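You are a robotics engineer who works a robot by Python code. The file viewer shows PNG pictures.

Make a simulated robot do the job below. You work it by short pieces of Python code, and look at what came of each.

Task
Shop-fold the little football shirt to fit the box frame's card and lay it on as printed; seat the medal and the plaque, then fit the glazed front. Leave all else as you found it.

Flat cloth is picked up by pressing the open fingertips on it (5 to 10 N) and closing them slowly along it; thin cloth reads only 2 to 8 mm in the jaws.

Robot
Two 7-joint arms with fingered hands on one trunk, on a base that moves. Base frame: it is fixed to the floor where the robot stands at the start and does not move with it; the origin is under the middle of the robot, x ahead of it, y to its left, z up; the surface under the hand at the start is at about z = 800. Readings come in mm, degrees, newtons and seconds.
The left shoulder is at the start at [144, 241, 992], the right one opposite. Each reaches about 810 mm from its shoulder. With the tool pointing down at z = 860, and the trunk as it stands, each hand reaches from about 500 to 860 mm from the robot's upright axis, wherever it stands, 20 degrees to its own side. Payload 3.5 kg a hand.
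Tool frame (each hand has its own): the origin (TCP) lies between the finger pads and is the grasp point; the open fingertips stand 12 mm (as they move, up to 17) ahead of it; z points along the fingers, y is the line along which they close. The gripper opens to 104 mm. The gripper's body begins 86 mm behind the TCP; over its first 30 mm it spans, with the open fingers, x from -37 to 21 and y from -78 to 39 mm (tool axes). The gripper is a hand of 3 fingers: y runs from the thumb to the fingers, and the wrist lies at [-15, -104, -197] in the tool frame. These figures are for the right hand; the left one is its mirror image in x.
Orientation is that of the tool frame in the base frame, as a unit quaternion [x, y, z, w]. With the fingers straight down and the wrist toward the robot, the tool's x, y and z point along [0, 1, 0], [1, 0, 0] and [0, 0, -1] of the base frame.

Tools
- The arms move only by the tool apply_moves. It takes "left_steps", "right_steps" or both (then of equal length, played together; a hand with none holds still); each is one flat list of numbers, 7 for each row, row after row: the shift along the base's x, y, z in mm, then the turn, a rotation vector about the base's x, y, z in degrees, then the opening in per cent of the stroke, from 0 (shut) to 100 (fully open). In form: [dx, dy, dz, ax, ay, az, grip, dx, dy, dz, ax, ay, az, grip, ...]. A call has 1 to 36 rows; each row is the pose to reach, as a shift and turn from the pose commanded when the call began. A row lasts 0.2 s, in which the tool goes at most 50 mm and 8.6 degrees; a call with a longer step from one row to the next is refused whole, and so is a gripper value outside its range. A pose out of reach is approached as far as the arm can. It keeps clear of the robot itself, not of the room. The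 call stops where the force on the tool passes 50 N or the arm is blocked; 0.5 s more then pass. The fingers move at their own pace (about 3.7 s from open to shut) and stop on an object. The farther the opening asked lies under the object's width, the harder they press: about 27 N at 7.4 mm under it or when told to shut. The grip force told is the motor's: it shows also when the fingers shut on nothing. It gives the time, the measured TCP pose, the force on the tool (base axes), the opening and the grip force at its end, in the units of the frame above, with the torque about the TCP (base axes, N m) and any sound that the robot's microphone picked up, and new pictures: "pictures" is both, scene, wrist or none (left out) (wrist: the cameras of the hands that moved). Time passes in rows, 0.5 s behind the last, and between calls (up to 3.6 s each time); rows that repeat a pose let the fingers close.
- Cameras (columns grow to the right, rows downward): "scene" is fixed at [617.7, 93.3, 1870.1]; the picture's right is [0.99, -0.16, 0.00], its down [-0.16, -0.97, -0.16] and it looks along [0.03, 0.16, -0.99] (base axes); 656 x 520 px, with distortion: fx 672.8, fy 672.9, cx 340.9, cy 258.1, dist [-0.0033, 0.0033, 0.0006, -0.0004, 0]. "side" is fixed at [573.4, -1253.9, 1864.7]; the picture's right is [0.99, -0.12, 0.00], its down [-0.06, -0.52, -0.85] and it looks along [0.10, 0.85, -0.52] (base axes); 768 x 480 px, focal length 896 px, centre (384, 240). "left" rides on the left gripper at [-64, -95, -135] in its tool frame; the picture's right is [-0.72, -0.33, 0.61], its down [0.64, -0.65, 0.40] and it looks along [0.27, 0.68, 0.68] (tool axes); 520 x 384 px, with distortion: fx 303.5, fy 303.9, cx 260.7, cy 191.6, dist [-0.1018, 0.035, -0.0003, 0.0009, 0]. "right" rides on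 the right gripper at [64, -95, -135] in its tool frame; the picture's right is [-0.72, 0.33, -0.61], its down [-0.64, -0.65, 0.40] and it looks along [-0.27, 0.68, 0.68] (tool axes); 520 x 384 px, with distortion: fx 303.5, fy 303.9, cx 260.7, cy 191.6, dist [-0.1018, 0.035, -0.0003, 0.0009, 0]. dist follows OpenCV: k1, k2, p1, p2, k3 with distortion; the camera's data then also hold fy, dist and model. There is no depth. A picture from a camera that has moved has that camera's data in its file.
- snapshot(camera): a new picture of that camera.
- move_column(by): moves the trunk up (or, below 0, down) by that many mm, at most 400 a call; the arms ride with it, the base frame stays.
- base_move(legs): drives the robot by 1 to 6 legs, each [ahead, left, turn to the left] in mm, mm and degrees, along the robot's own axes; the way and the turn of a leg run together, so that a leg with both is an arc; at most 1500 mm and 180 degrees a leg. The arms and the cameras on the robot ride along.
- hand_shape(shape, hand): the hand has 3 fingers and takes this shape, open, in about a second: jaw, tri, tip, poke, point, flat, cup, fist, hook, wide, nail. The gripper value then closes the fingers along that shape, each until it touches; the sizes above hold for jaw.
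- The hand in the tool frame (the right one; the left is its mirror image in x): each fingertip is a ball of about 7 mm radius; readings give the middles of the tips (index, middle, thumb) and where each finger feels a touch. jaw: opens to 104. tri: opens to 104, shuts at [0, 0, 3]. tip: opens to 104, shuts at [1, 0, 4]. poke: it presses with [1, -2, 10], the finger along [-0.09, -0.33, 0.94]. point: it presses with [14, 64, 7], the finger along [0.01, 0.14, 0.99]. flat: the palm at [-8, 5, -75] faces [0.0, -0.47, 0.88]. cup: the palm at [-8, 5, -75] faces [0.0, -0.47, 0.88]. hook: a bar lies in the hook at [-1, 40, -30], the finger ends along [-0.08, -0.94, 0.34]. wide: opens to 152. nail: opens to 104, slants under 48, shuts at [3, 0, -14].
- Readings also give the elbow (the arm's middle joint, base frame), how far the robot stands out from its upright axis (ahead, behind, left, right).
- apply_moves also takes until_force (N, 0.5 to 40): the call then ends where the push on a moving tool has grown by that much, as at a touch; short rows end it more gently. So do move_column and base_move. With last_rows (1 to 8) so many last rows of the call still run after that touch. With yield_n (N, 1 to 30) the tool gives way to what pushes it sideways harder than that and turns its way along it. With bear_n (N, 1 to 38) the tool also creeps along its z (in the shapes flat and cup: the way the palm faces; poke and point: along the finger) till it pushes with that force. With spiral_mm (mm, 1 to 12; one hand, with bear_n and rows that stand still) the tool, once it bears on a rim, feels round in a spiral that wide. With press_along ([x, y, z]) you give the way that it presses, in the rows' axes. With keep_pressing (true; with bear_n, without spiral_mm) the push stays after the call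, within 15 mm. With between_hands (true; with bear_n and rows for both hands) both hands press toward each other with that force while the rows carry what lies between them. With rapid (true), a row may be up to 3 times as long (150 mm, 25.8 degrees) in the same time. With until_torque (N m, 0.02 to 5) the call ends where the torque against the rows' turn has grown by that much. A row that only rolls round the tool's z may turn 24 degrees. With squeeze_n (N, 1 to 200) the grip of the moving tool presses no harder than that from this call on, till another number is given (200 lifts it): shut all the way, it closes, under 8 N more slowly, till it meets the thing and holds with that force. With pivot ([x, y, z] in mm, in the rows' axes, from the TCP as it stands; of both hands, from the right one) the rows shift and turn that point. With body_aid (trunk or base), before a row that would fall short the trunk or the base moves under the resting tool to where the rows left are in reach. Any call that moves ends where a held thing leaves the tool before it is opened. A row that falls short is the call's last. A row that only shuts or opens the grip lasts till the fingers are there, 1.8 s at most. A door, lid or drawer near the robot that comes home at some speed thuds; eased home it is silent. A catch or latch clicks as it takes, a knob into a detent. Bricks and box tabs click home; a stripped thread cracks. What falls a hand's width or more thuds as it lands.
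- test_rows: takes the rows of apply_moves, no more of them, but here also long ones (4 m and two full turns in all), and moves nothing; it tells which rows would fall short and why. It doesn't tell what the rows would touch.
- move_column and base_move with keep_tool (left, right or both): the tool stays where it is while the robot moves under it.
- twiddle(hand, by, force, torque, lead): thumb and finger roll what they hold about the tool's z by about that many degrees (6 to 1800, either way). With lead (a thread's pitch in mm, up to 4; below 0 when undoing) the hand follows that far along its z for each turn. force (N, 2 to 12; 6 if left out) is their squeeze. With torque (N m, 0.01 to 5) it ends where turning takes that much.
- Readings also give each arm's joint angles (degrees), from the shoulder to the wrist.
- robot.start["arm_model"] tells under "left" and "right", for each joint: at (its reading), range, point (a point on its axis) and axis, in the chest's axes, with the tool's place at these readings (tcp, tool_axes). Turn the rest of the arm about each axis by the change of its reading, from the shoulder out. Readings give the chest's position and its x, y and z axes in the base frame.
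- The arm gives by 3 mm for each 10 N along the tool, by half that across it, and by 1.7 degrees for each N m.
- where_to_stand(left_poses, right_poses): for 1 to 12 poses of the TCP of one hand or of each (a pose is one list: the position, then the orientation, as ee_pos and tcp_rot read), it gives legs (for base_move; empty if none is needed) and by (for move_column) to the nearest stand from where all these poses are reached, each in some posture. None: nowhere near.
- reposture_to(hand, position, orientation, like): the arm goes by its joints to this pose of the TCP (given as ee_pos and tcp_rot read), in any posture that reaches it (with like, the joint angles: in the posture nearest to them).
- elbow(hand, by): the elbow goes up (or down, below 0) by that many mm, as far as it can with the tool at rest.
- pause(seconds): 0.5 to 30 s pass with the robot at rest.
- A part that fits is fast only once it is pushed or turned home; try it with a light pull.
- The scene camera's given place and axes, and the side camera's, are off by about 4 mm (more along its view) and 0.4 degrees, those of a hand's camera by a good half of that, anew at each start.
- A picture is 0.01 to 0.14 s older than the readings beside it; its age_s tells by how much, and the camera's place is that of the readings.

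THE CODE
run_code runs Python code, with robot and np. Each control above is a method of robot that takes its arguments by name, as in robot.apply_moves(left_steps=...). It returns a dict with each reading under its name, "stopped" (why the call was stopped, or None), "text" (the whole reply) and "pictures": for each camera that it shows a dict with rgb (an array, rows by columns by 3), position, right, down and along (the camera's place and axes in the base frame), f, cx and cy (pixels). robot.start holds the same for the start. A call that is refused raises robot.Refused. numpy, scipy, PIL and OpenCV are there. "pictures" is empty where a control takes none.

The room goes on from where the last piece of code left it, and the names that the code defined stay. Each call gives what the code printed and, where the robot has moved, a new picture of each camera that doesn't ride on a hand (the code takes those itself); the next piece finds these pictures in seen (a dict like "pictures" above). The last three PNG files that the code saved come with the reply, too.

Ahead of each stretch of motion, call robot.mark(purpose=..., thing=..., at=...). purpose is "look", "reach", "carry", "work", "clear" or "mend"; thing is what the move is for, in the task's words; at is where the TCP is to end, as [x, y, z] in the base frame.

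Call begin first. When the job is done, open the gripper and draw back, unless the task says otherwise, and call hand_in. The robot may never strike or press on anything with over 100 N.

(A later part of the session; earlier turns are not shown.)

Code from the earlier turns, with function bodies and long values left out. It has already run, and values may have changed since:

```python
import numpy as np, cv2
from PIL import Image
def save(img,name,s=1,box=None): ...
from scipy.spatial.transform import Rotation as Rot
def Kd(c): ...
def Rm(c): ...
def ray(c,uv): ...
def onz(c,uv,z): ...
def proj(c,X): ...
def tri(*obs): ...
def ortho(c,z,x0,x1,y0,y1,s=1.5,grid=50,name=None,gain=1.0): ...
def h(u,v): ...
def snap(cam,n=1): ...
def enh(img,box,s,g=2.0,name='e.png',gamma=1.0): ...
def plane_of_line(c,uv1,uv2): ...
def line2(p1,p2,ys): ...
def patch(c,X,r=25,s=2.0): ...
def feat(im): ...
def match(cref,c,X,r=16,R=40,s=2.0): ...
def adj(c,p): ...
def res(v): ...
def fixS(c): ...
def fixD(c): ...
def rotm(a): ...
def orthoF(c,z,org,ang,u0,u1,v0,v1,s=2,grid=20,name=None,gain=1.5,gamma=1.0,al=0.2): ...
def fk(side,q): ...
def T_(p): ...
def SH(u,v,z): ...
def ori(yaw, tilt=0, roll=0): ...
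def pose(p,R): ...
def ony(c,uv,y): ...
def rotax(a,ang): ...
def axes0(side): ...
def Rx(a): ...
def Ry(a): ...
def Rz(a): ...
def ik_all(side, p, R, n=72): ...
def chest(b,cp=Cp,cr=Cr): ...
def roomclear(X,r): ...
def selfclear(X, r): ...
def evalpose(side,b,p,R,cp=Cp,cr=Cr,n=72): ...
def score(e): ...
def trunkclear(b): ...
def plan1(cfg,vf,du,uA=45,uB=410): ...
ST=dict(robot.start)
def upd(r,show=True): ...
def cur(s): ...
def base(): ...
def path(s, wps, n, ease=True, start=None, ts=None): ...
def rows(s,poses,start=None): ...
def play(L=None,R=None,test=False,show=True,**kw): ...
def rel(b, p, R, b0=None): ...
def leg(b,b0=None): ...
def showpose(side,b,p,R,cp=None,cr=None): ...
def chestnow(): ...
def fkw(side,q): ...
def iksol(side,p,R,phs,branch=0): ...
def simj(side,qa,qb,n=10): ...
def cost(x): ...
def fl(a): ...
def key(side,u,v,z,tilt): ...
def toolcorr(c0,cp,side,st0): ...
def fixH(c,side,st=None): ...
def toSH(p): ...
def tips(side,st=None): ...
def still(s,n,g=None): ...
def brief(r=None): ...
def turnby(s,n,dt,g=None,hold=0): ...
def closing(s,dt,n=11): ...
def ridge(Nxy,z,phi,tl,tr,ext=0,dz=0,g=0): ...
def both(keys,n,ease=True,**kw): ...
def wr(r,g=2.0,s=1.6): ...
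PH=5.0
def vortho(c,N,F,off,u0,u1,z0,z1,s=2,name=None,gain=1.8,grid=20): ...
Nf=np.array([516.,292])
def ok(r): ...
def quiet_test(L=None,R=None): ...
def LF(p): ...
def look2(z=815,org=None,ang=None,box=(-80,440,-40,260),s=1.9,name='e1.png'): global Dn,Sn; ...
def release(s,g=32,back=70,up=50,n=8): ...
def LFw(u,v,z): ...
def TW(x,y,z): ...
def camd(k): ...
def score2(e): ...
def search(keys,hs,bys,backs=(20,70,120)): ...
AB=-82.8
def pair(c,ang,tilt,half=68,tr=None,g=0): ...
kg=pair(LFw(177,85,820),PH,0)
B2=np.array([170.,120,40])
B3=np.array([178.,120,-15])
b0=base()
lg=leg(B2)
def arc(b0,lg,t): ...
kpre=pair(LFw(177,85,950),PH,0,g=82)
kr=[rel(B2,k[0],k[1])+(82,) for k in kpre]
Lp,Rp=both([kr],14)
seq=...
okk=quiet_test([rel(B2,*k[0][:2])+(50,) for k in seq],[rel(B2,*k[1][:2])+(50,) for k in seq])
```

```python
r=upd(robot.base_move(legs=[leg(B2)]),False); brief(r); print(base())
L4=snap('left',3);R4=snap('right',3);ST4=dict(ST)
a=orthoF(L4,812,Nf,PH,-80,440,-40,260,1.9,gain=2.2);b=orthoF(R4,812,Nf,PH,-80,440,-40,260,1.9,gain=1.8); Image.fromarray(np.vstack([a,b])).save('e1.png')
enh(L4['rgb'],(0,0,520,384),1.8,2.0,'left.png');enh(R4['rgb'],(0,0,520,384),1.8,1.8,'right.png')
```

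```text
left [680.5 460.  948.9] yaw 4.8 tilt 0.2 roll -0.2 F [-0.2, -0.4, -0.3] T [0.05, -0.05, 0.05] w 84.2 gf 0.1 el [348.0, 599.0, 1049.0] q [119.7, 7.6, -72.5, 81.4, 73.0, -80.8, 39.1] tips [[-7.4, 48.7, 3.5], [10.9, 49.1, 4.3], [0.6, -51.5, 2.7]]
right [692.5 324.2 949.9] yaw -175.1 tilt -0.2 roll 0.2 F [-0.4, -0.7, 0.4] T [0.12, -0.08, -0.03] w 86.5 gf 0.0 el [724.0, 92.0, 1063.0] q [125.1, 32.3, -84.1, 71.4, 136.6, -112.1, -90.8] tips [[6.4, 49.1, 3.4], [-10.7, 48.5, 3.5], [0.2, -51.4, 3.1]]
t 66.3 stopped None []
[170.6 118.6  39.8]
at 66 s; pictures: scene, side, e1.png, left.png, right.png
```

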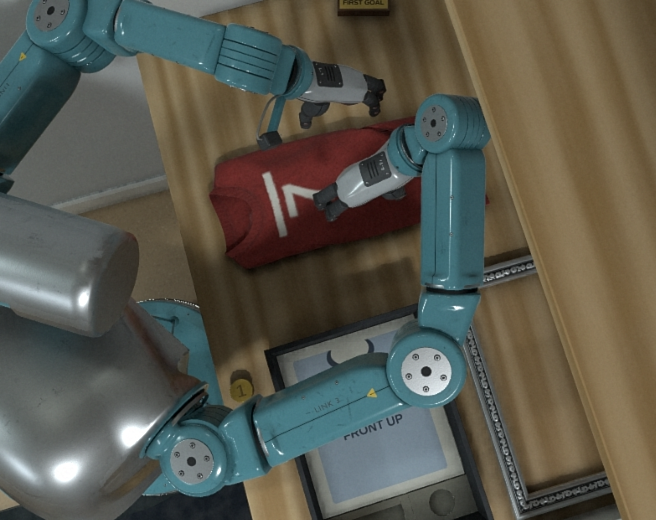

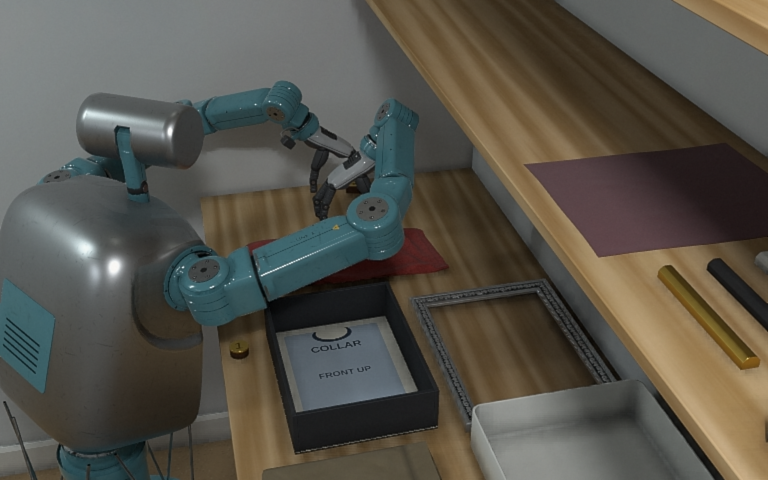

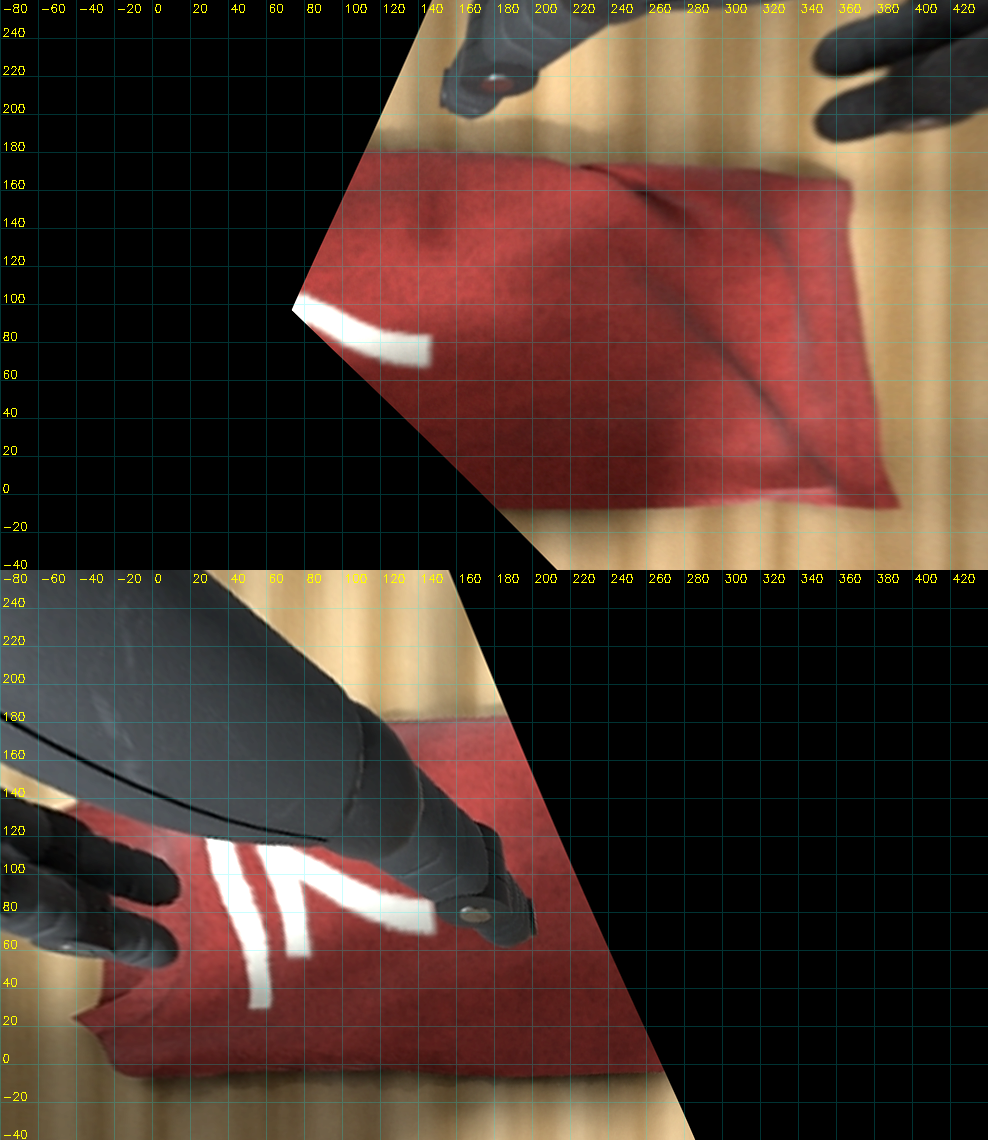

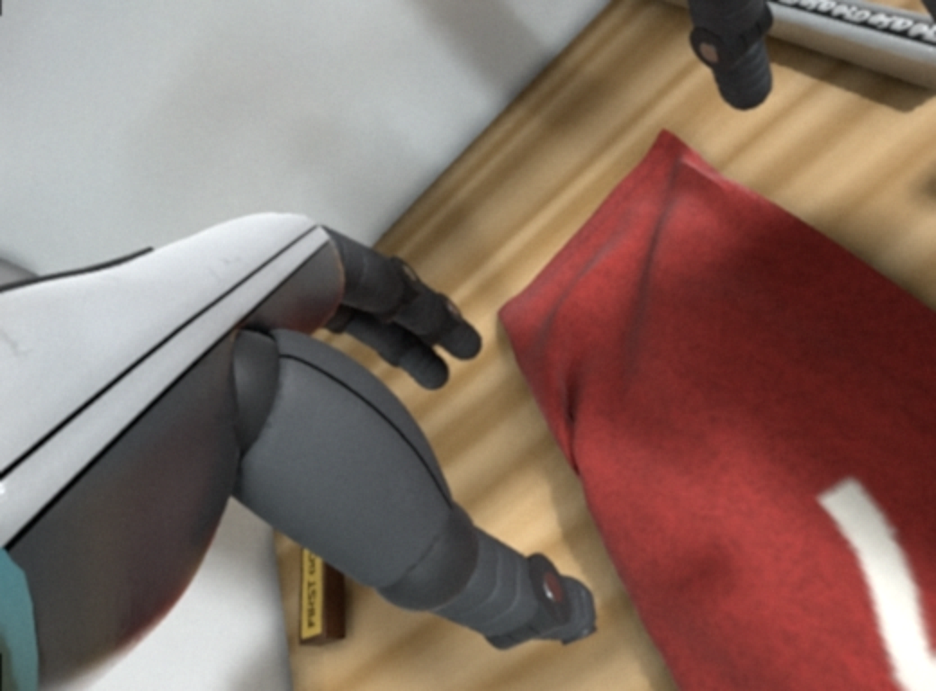

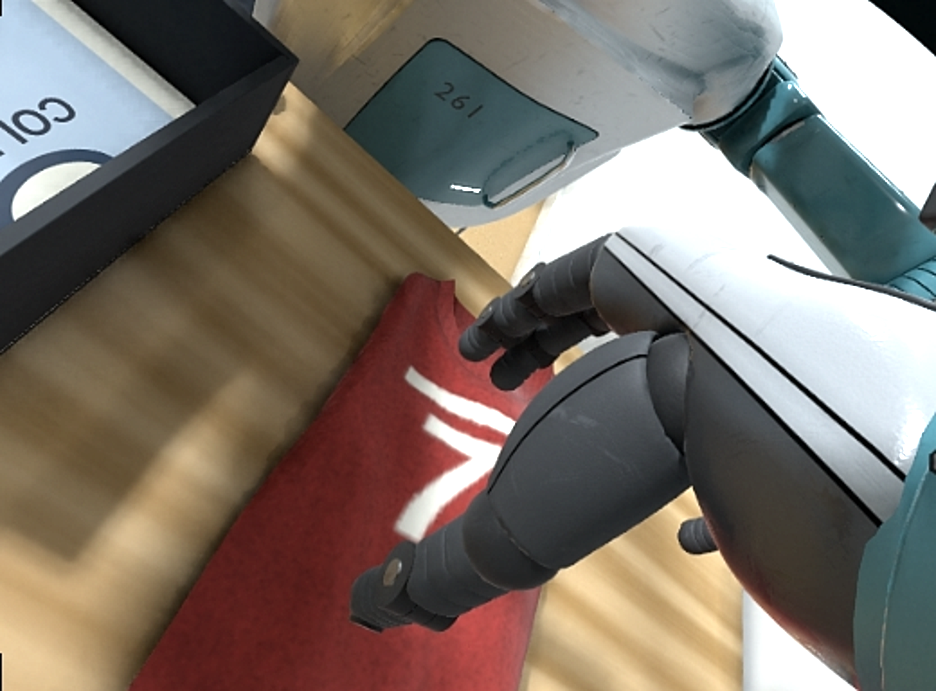

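```python
kg=pair(LFw(181,85,827),PH,0,half=65,g=82)
Lp,Rp=both([kg],7)
robot.mark(purpose='reach',thing='football shirt',at=fl(LFw(181,20,816)))
if quiet_test(Lp,Rp):
    r=play(Lp,Rp,show=False)
    r=play(still('left',8),still('right',8),bear_n=8,show=False,pictures='wrist'); brief(r); wr(r)
```

```text
left [683.1 456.7 814.2] yaw 4.8 tilt 0.2 roll -0.1 F [-0.8, 0.2, 6.2] T [0.04, 0.05, -0.01] w 85.8 gf 0.0 el [342.0, 612.0, 974.0] q [106.1, 10.2, -81.2, 88.8, 59.8, -70.7, 45.6] tips [[-6.1, 50.1, 2.8], [11.1, 50.0, 4.1], [0.6, -51.5, 2.7]]
right [694.2 328.2 813.6] yaw -175.1 tilt 0.6 roll -0.2 F [2.6, -0.4, 9.0] T [0.19, 0.44, -0.07] w 82.2 gf 0.1 el [735.0, 80.0, 996.0] q [110.8, 35.7, -87.4, 78.3, 127.0, -99.7, -98.3] tips [[6.4, 49.1, 3.4], [-10.7, 48.5, 3.5], [-0.7, -49.9, 3.0]]
t 70.4 stopped None ['left_mean force: [-0.11, 0.03, 3.06]', 'right_mean force: [0.91, -0.01, 4.02]']
at 70 s; pictures: scene, side, left.png, right.png
```

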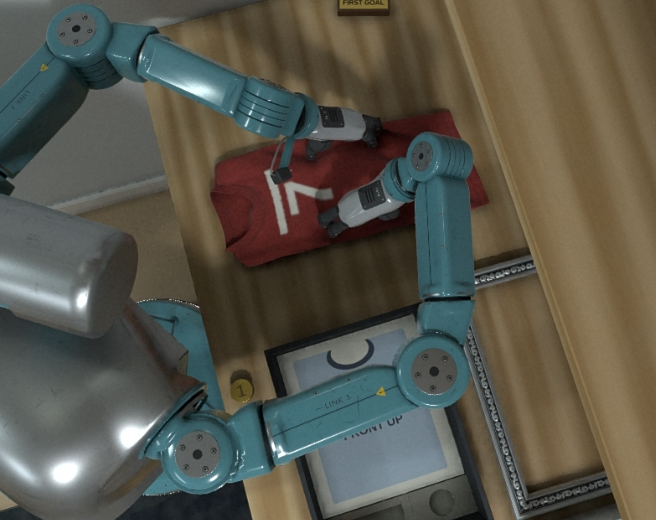

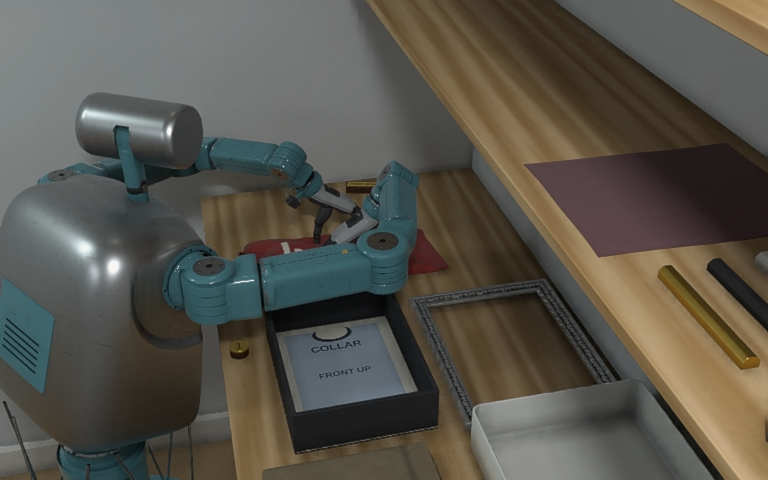

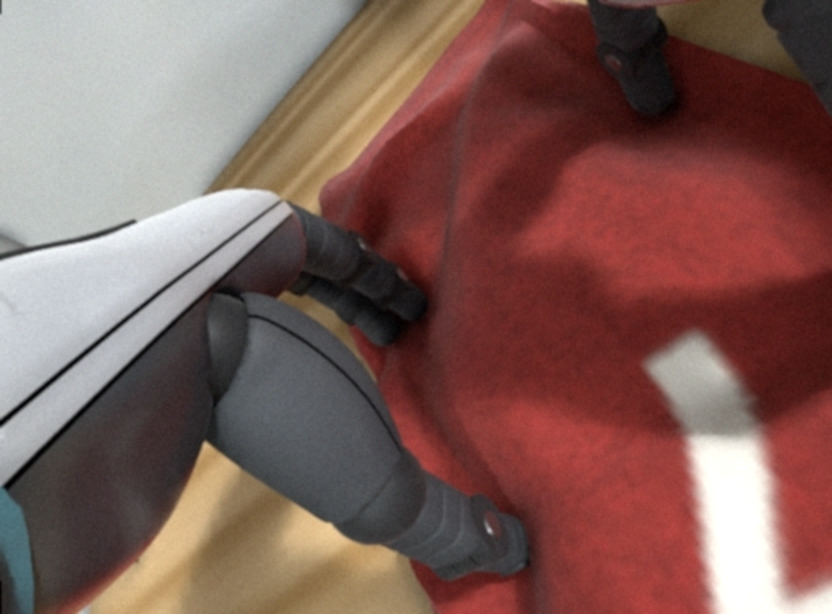

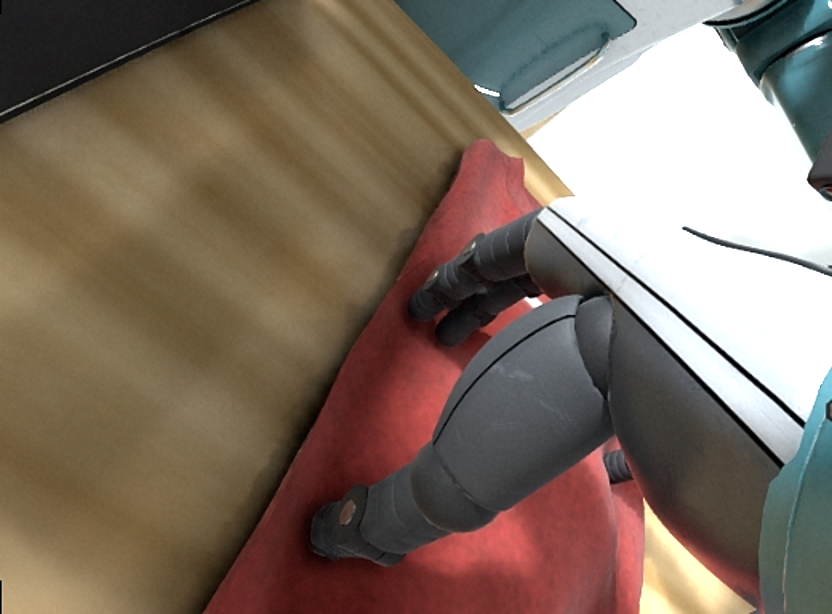

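```python
robot.mark(purpose='work',thing='football shirt',at=fl(cur('right')[0]))
r=play(closing('left',0,n=17),closing('right',1.2,n=17),bear_n=8,show=False,pictures='wrist'); brief(r); wr(r,2.0,2)
```

```text
left [683.2 455.6 813. ] yaw 4.8 tilt 0.5 roll -0.2 F [1.1, -2.7, 8.8] T [0.02, -0.07, -0.03] w 8.2 gf 27.2 el [343.0, 611.0, 972.0] q [105.6, 10.2, -81.0, 89.0, 59.2, -70.7, 45.8] tips [[-1.6, 10.6, 2.9], [11.1, 10.3, 2.0], [1.7, -4.9, 1.0]]
right [693.3 328.2 812.2] yaw -175.1 tilt 1.4 roll -0.3 F [-0.5, 3.3, 8.3] T [-0.03, 0.05, 0.04] w 9.6 gf 27.1 el [735.0, 81.0, 992.0] q [110.0, 35.6, -86.7, 77.8, 127.0, -100.1, -98.4] tips [[12.5, 9.4, 2.8], [-10.3, 11.2, 2.4], [3.4, -5.5, 1.1]]
t 84.2 stopped None ['left_mean force: [0.38, -0.21, 7.78]', 'right_mean force: [-0.45, 0.02, 7.84]']
at 84 s; pictures: scene, side, left.png, right.png
```

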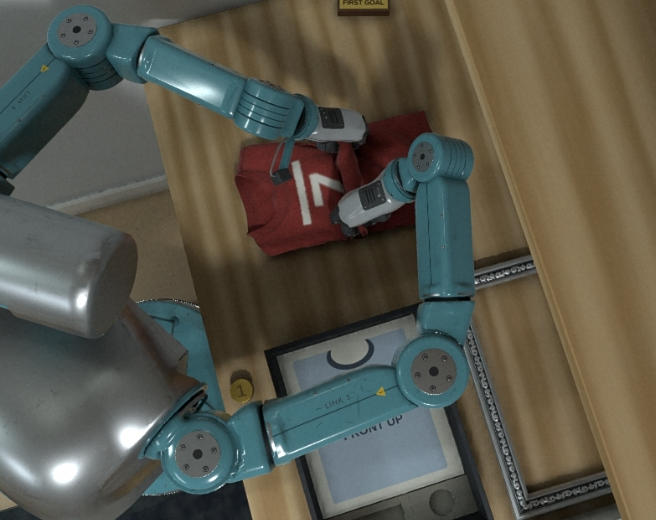

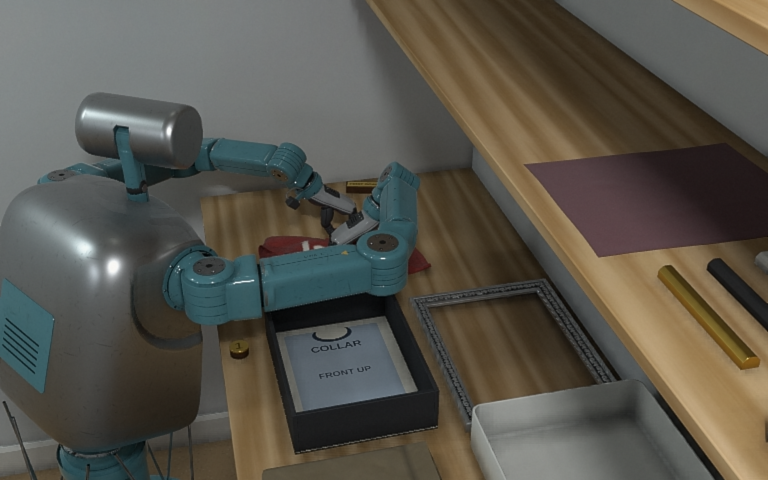

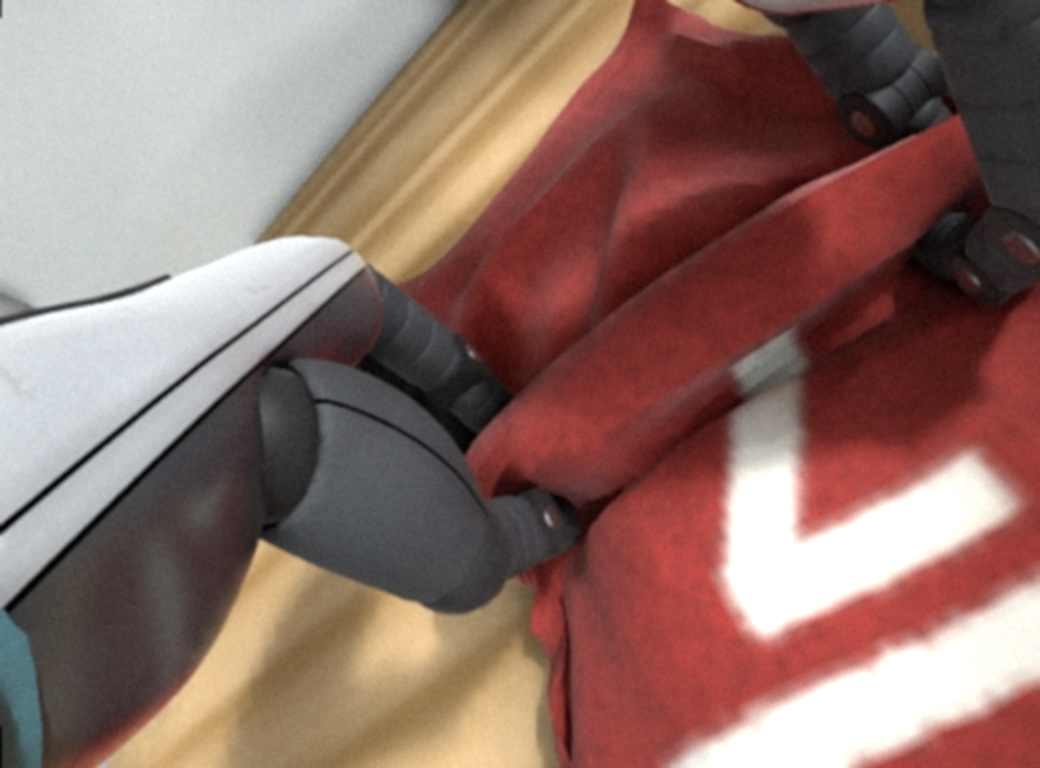

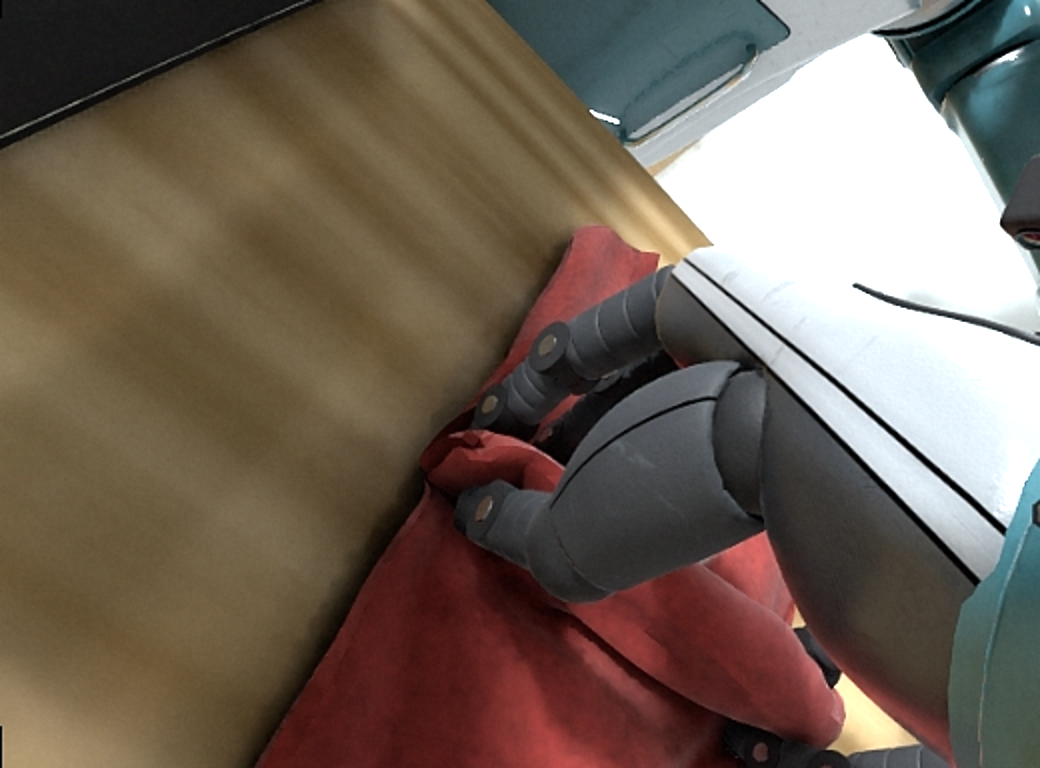

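```python
HALF=64.3
seq=[pair(LFw(181,85,860),4.6,0,half=HALF,tr=1),pair(LFw(172,78,965),PH-6,3,tr=1,half=HALF),pair(LFw(152,55,1045),PH-18,6,tr=6,half=HALF),pair(LFw(130,30,1105),PH-33,10,tr=12,half=HALF)]
Lp,Rp=both(seq,20)
for k in seq[-1:]: showpose('left',base(),*k[0][:2]);showpose('right',base(),*k[1][:2])
robot.mark(purpose='carry',thing='football shirt',at=fl(TW(-60,-60,845)))
if quiet_test(Lp,Rp):
    r=play(Lp,Rp,show=False,pictures='wrist'); brief(r); wr(r,2.0)
    enh(snap('side',2)['rgb'],(220,60,500,330),4,1.8,'e1.png')
```

```text
left [ 673.  390. 1105.] L 525 W [ 559.  468. 1281.] | 45:(7,142,41) 59:(13,134,54) 74:(19,114,64) 90:(23,102,72) 105:(26,98,78) 119:(24,102,80) 135:(16,115,78) 149:(9,135,61) 165:(2,142,40)
right [ 613.  276. 1105.] L 465 W [ 746.  223. 1276.] | 29:(1,19,128) 45:(9,19,137) 59:(15,19,144) 74:(20,19,147) 90:(13,19,147) 105:(9,19,143) 119:(2,19,135)
left [ 673.3  391.6 1099.7] yaw -27.8 tilt 9.6 roll 0.1 F [0.0, -0.8, -0.6] T [0.08, -0.01, 0.07] w 5.0 gf 26.8 el [360.0, 559.0, 1104.0] q [129.3, -0.4, -55.9, 64.1, 91.2, -81.6, 3.2] tips [[-9.0, 10.0, 4.2], [10.3, 8.8, 3.4], [-2.2, -3.8, 1.1]]
right [ 614.2  275.7 1100.7] yaw 152.2 tilt 12.0 roll 0.4 F [-0.1, 0.5, -0.3] T [-0.04, 0.0, 0.04] w 5.3 gf 27.4 el [715.0, -1.0, 1107.0] q [139.7, 47.1, -77.2, 86.5, 154.4, -95.5, -48.2] tips [[6.7, 6.9, 2.7], [-11.0, 10.0, 4.1], [-2.3, -6.8, 0.9]]
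t 88.8 stopped None []
at 89 s; pictures: scene, side, left.png, right.png, e1.png
```

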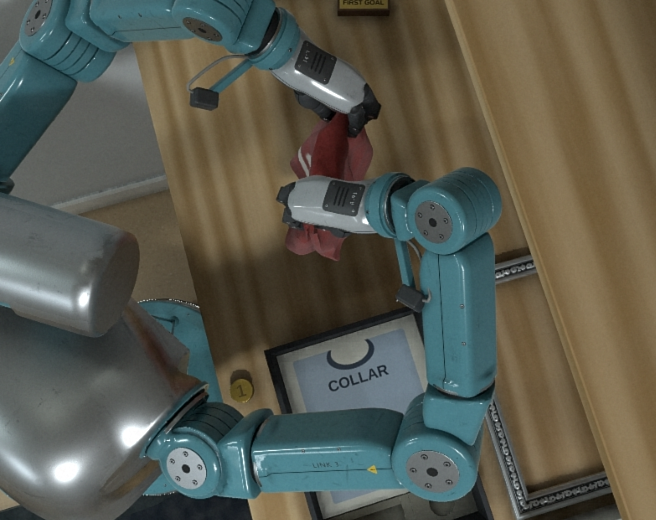

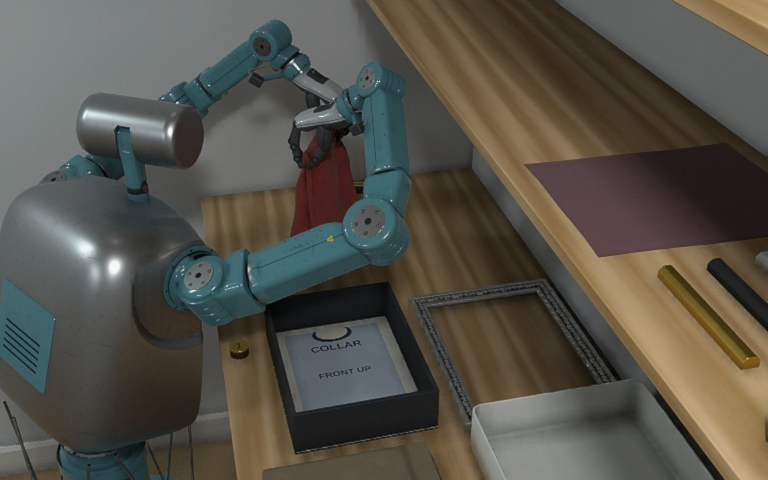

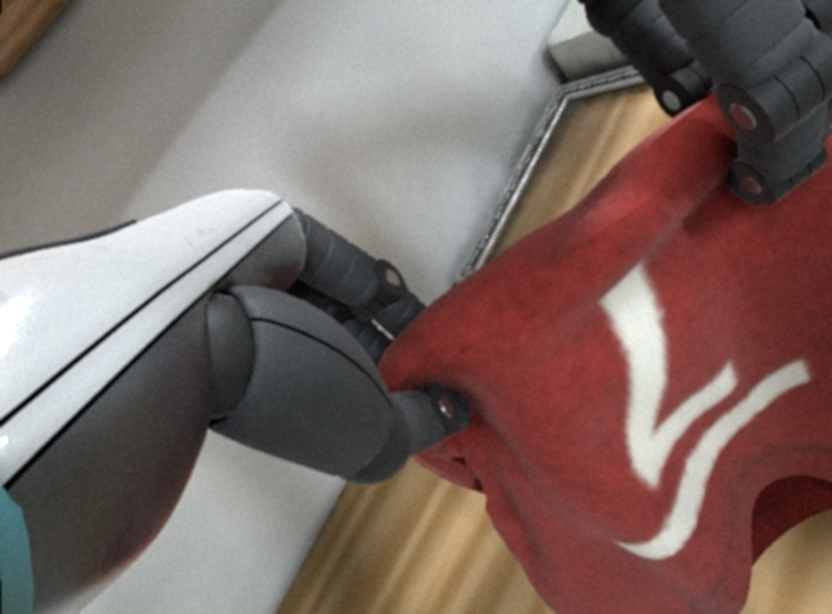

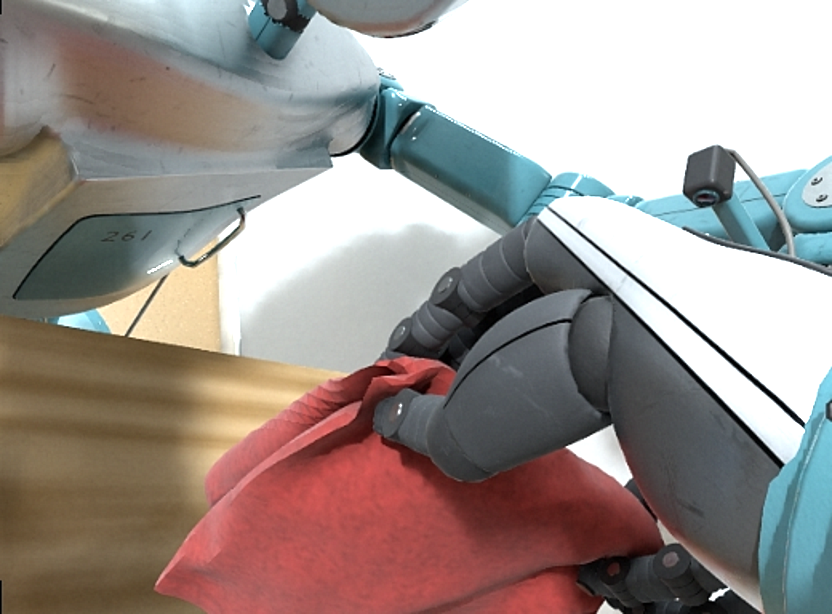

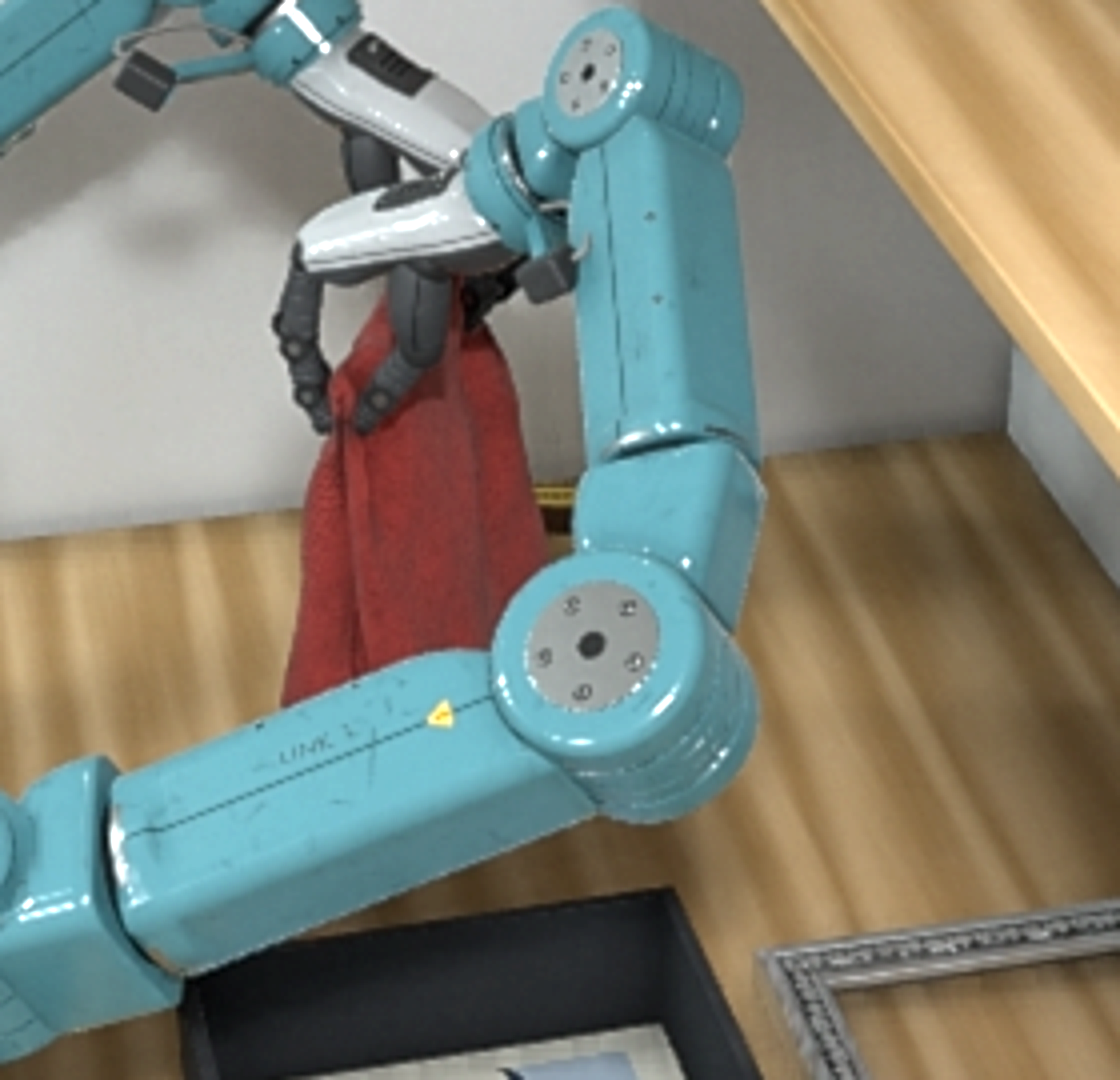

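```python
B3=np.array([175.,140,-15]); print(trunkclear(B3))
lg=leg(B3); b0=base()
pR_,RR_=cur('right'); W=pR_+RR_.apply([-15,-104,-197])
print([round(float(roomclear(rel(b0,W,Rot.identity(),arc(b0,lg,t))[0],0)[0])) for t in np.linspace(0,1,11)],[round(trunkclear(arc(b0,lg,t))) for t in np.linspace(0,1,6)])
print([T_(rel(b0,cur(s)[0],Rot.identity(),B3)[0]).round() for s in ('left','right')])
seq=[pair(TW(4,90,1060),AB,8,tr=10,half=HALF),pair(TW(4,100,1000),AB,0,tr=10,half=HALF),pair(TW(4,20,925),AB,-15,tr=15,half=HALF),pair(TW(4,-70,845),AB,-30,tr=20,half=HALF)]
okk=quiet_test([rel(B3,*k[0][:2])+(0,) for k in seq],[rel(B3,*k[1][:2])+(0,) for k in seq]); print(okk)
for k in seq[1::2]: showpose('left',B3,*k[0][:2]);showpose('right',B3,*k[1][:2])
if okk:
    r=upd(robot.base_move(legs=[lg]),False); brief(r); print(base())
    enh(snap('side',2)['rgb'],(220,120,500,400),3.6,1.8,'e1.png')
    enh(snap('left',2)['rgb'],(0,0,520,384),1.8,2.0,'left.png');enh(snap('right',2)['rgb'],(0,0,520,384),1.8,1.8,'right.png')
```

```text
30.627166516332693
[73, 73, 75, 80, 88, 102, 122, 147, 177, 212, 251] [22, 35, 44, 52, 42, 31]
[array([  22., -127.]), array([-108., -129.])]
True
left [ 705.  118. 1000.] L 405 W [ 707.  223. 1197.] | 45:(8,107,124) 59:(20,107,135) 74:(31,107,143) 90:(33,107,146) 105:(17,107,145) 119:(6,107,140)
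right [ 578.  102. 1000.] L 414 W [ 610.  -32. 1176.] | 45:(8,3,61) 59:(20,35,78) 74:(32,84,92) 90:(39,137,102) 105:(30,177,108) 119:(28,204,110) 135:(16,204,107) 149:(5,204,94)
left [727. -51. 845.] L 542 W [ 743.  -57. 1068.] | 45:(0,12,36) 59:(5,31,45) 74:(12,56,51) 90:(16,84,55) 105:(17,112,57) 119:(16,134,56) 135:(14,137,52) 149:(11,137,46) 165:(7,137,38)
right [599. -67. 845.] L 396 W [ 635. -229.  995.] | 29:(10,-9,113) 45:(22,20,130) 59:(33,61,142) 74:(38,76,149) 90:(38,76,151) 105:(34,76,149) 119:(15,76,142) 135:(0,76,132)
left [ 685.6 -109.9 1099.8] yaw -82.3 tilt 9.5 roll 0.0 F [-0.9, -0.4, -0.7] T [0.02, -0.12, 0.11] w 5.0 gf 27.3 el [640.0, 243.0, 1104.0] q [129.3, -0.4, -55.9, 64.1, 91.1, -81.6, 3.3] tips [[-9.0, 10.0, 4.2], [9.4, 8.0, 3.6], [-2.2, -3.8, 1.1]]
right [ 557.  -128.9 1100.6] yaw 97.7 tilt 12.1 roll 0.4 F [0.0, 0.3, -0.3] T [-0.02, -0.01, 0.01] w 4.0 gf 27.1 el [390.0, -371.0, 1107.0] q [139.6, 47.1, -77.2, 86.5, 154.4, -95.5, -48.2] tips [[8.0, 5.1, 2.9], [-11.8, 9.9, 3.8], [-3.6, -4.2, 0.6]]
t 96.2 stopped None []
[176.  144.6 -14.7]
at 97 s; pictures: scene, side, e1.png, left.png, right.png
```

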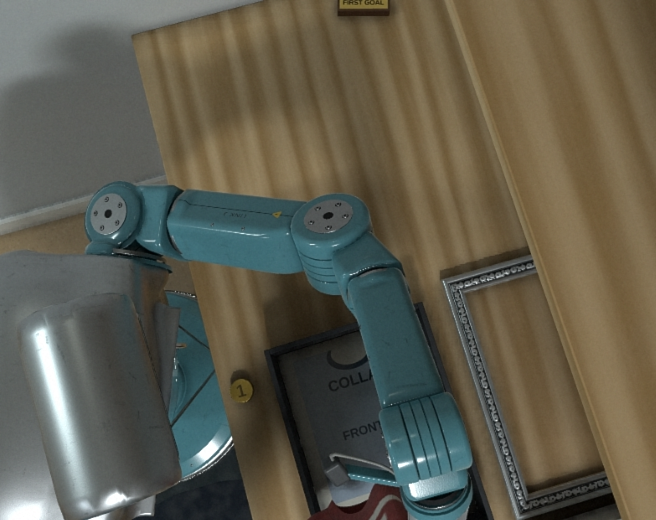

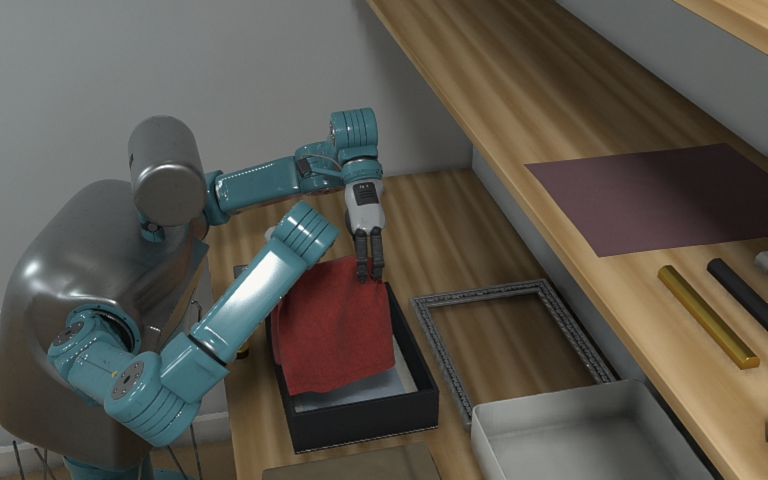

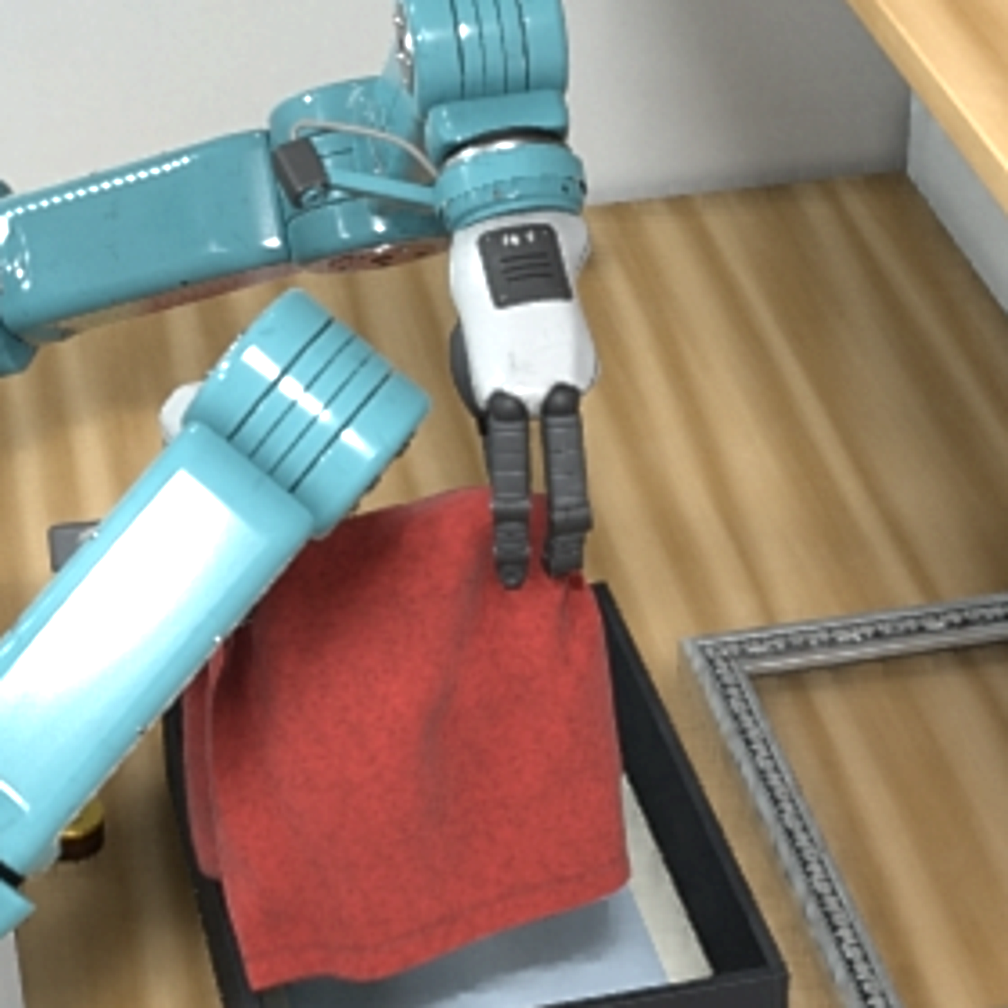

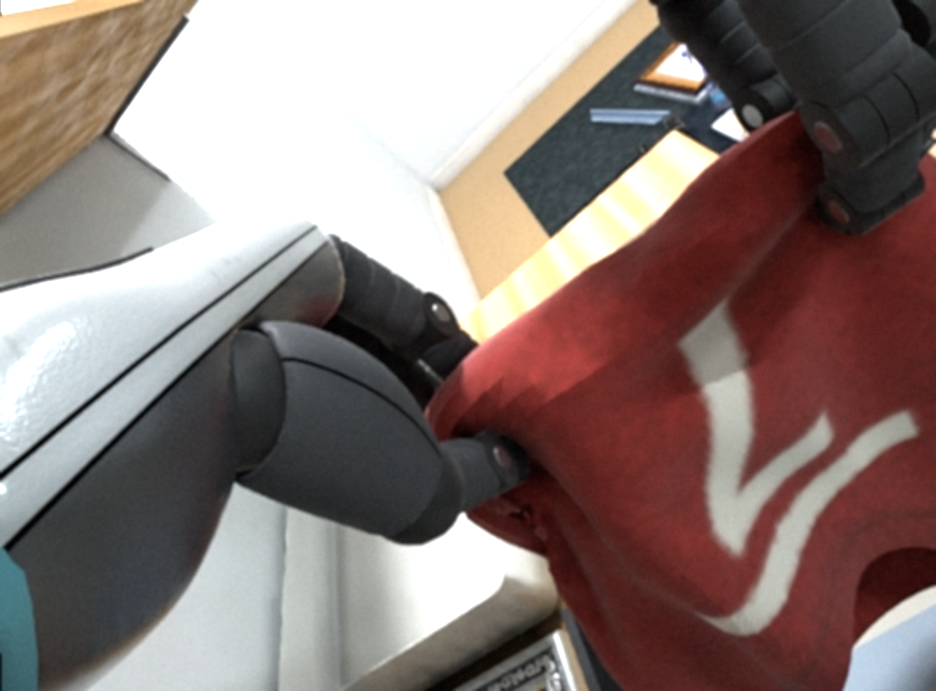

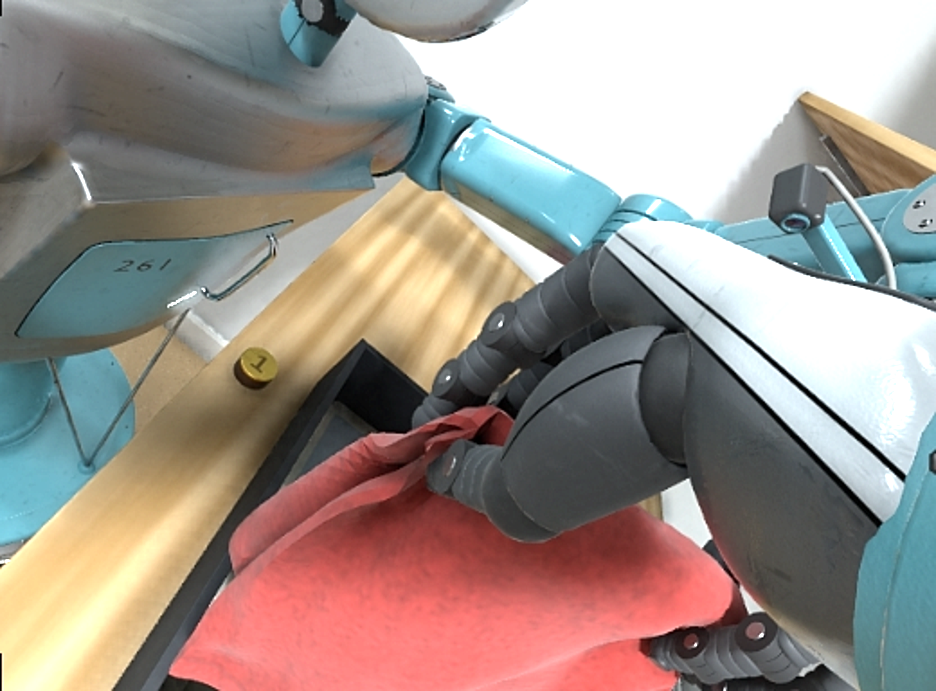

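```python
Dn=fixD(snap('side',2));Sn=fixS(snap('scene',2));Ln=snap('left',2);Rn=snap('right',2)
def TF(p): return np.r_[T_(p),p[2]].round(1)
print([TF(cur(s)[0]) for s in ('left','right')])
X,e=tri((Dn,(220+252/3.6,120+989/3.6)),(Rn,(171/1.8,672/1.8)));print('hem near',TF(X),e)
X,e=tri((Dn,(220+203/3.6,120+875/3.6)),(Rn,(232/1.8,568/1.8)));print('shoulder near',TF(X),e)
o,v=ray(Dn,(220+629/3.6,120+884/3.6))
for z in (900,920,940,960): print(TF(o+v*(z-o[2])/v[2]))
enh(Sn['rgb'],(280,440,480,520),5,2.2,'e1.png')
vortho(Dn,cur('right')[0],cur('left')[0],0,-80,220,860,1160,3,'e2.png')
```

```text
[array([  20.3, -123.4, 1099.8]), array([-109.7, -126.1, 1100.6])]
hem near [-113.2 -162.8  913.7] [1.8, 1.8]
shoulder near [-124.3 -124.6  951.1] [4.6, 4.6]
[  67.9 -119.   900. ]
[  61.6 -142.3  920. ]
[  55.3 -165.6  940. ]
[  49.1 -188.9  960. ]
at 98 s; pictures: e1.png, e2.png
```

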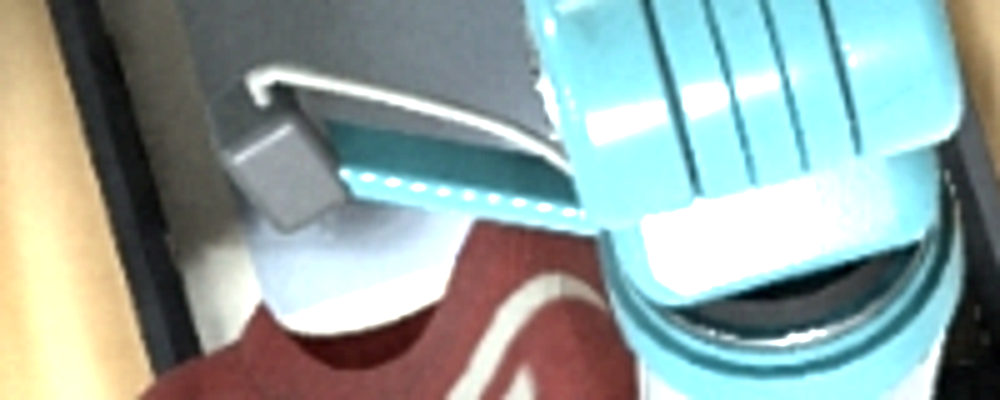

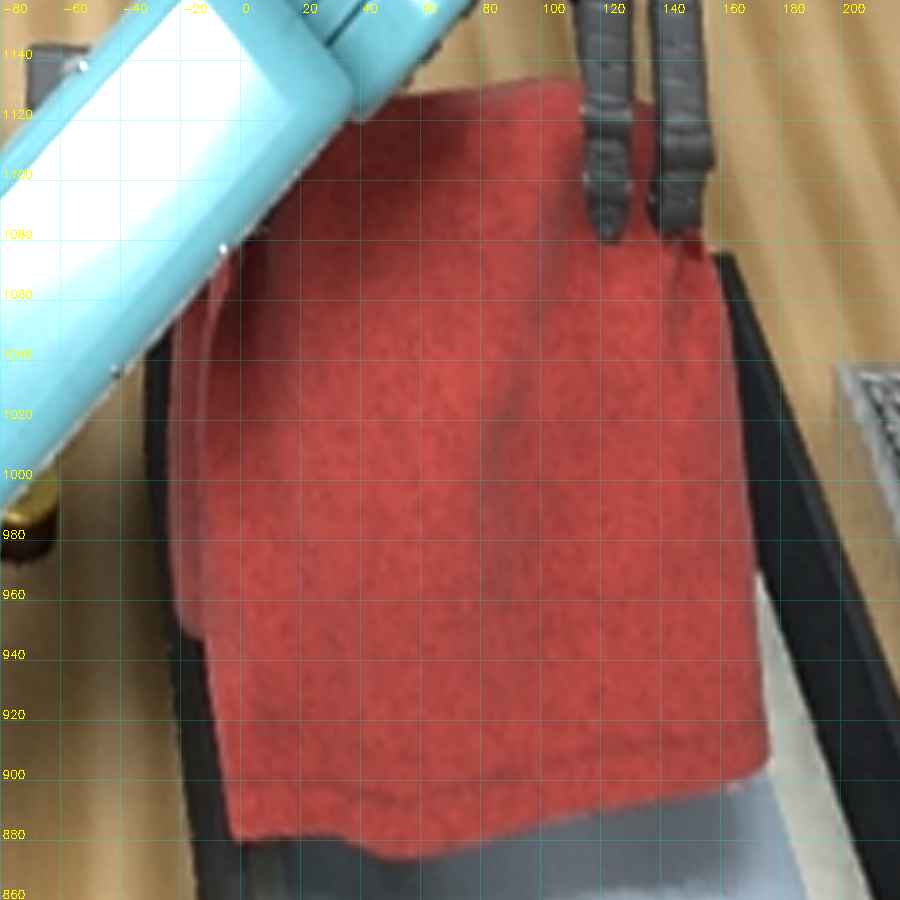

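```python
TXC=-2.5; HALF=64.6
def kb(ty,z,tl,tr,tx=None): return pair(TW(TXC if tx is None else tx,ty,z),AB,tl,tr=tr,half=HALF)
seq1=[kb(20,1100,8,14,-20),kb(170,1095,2,16),kb(212,1065,-4,17),kb(208,1028,-8,18)]
seq2=[kb(150,987,-16,20),kb(100,947,-22,22),kb(55,910,-26,22),kb(10,877,-28,22),kb(-30,854,-30,22),kb(-62,841,-30,20)]
al=seq1+seq2
okk=quiet_test([k[0] for k in al],[k[1] for k in al]); print(okk)
for k in (seq1[1],seq1[3],seq2[1],seq2[-1]): showpose('left',base(),*k[0][:2]);showpose('right',base(),*k[1][:2])
Lp,Rp=both(seq1,22)
if okk and quiet_test(Lp,Rp):
    r=play(Lp,Rp,show=False,pictures='wrist'); brief(r); wr(r,2.0)
    print([TF(cur(s)[0]) for s in ('left','right')])
```

```text
True
left [ 690.  186. 1095.] L 434 W [ 691.  299. 1289.] | 29:(0,39,131) 45:(11,39,141) 59:(21,39,148) 74:(21,39,151) 90:(16,39,150) 105:(11,39,146) 119:(4,39,138)
right [ 562.  170. 1095.] L 455 W [ 597.   19. 1256.] | 45:(2,68,31) 59:(11,89,50) 74:(19,118,66) 90:(26,148,78) 105:(31,168,87) 119:(21,168,93) 135:(16,168,85) 149:(6,168,74)
left [ 686.  224. 1028.] L 401 W [ 691.  301. 1238.] | 45:(3,75,145) 59:(15,75,153) 74:(25,75,156) 90:(21,75,156) 105:(16,75,151) 119:(7,75,143)
right [ 557.  208. 1028.] L 426 W [ 592.   51. 1183.] | 45:(1,5,27) 59:(10,32,46) 74:(18,67,62) 90:(24,109,74) 105:(29,151,83) 119:(23,190,87) 135:(21,205,78) 149:(11,205,65) 165:(0,205,39)
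left [699. 117. 947.] L 428 W [ 711.  142. 1169.] | 74:(7,135,119) 90:(19,135,125) 105:(30,135,127) 119:(21,135,124) 135:(10,135,118) 149:(1,135,101)
right [571. 101. 947.] L 371 W [ 607.  -67. 1091.] | 14:(0,-18,42) 29:(13,-17,66) 45:(25,-5,87) 59:(31,36,103) 74:(31,74,114) 90:(31,113,122) 105:(31,151,124) 119:(30,159,123) 135:(18,159,116) 149:(7,159,103)
left [719. -44. 841.] L 535 W [ 735.  -50. 1064.] | 59:(5,26,46) 74:(11,54,53) 90:(17,83,57) 105:(18,113,59) 119:(17,133,58) 135:(15,133,54) 149:(12,133,48) 165:(7,133,39)
right [591. -60. 841.] L 385 W [ 627. -222.  991.] | 29:(11,-5,114) 45:(23,21,131) 59:(34,60,144) 74:(35,69,150) 90:(35,69,153) 105:(33,69,150) 119:(14,69,144) 135:(0,69,133)
left [ 686.1  224.4 1027.9] yaw -82.6 tilt -8.0 roll 0.2 F [-0.5, 0.4, -0.3] T [-0.07, -0.07, 0.03] w 4.6 gf 27.6 el [629.0, 496.0, 1046.0] q [121.2, 50.1, -52.5, 104.3, 113.8, -102.2, -2.2] tips [[-10.0, 10.4, 4.0], [9.4, 8.0, 3.6], [-2.2, -3.8, 1.1]]
right [ 557.4  208.8 1027.7] yaw 97.2 tilt 18.0 roll -0.1 F [0.3, 0.5, 0.8] T [-0.17, -0.01, 0.06] w 4.0 gf 27.0 el [519.0, -209.0, 1113.0] q [133.3, 7.7, -77.0, 96.9, 133.6, -49.9, -22.6] tips [[8.0, 5.1, 2.9], [-11.8, 9.9, 3.8], [-3.2, -4.7, 0.6]]
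t 102.3 stopped None []
[array([  62.7,  208.2, 1027.9]), array([ -67. ,  208.8, 1027.7])]
at 102 s; pictures: scene, side, left.png, right.png
```

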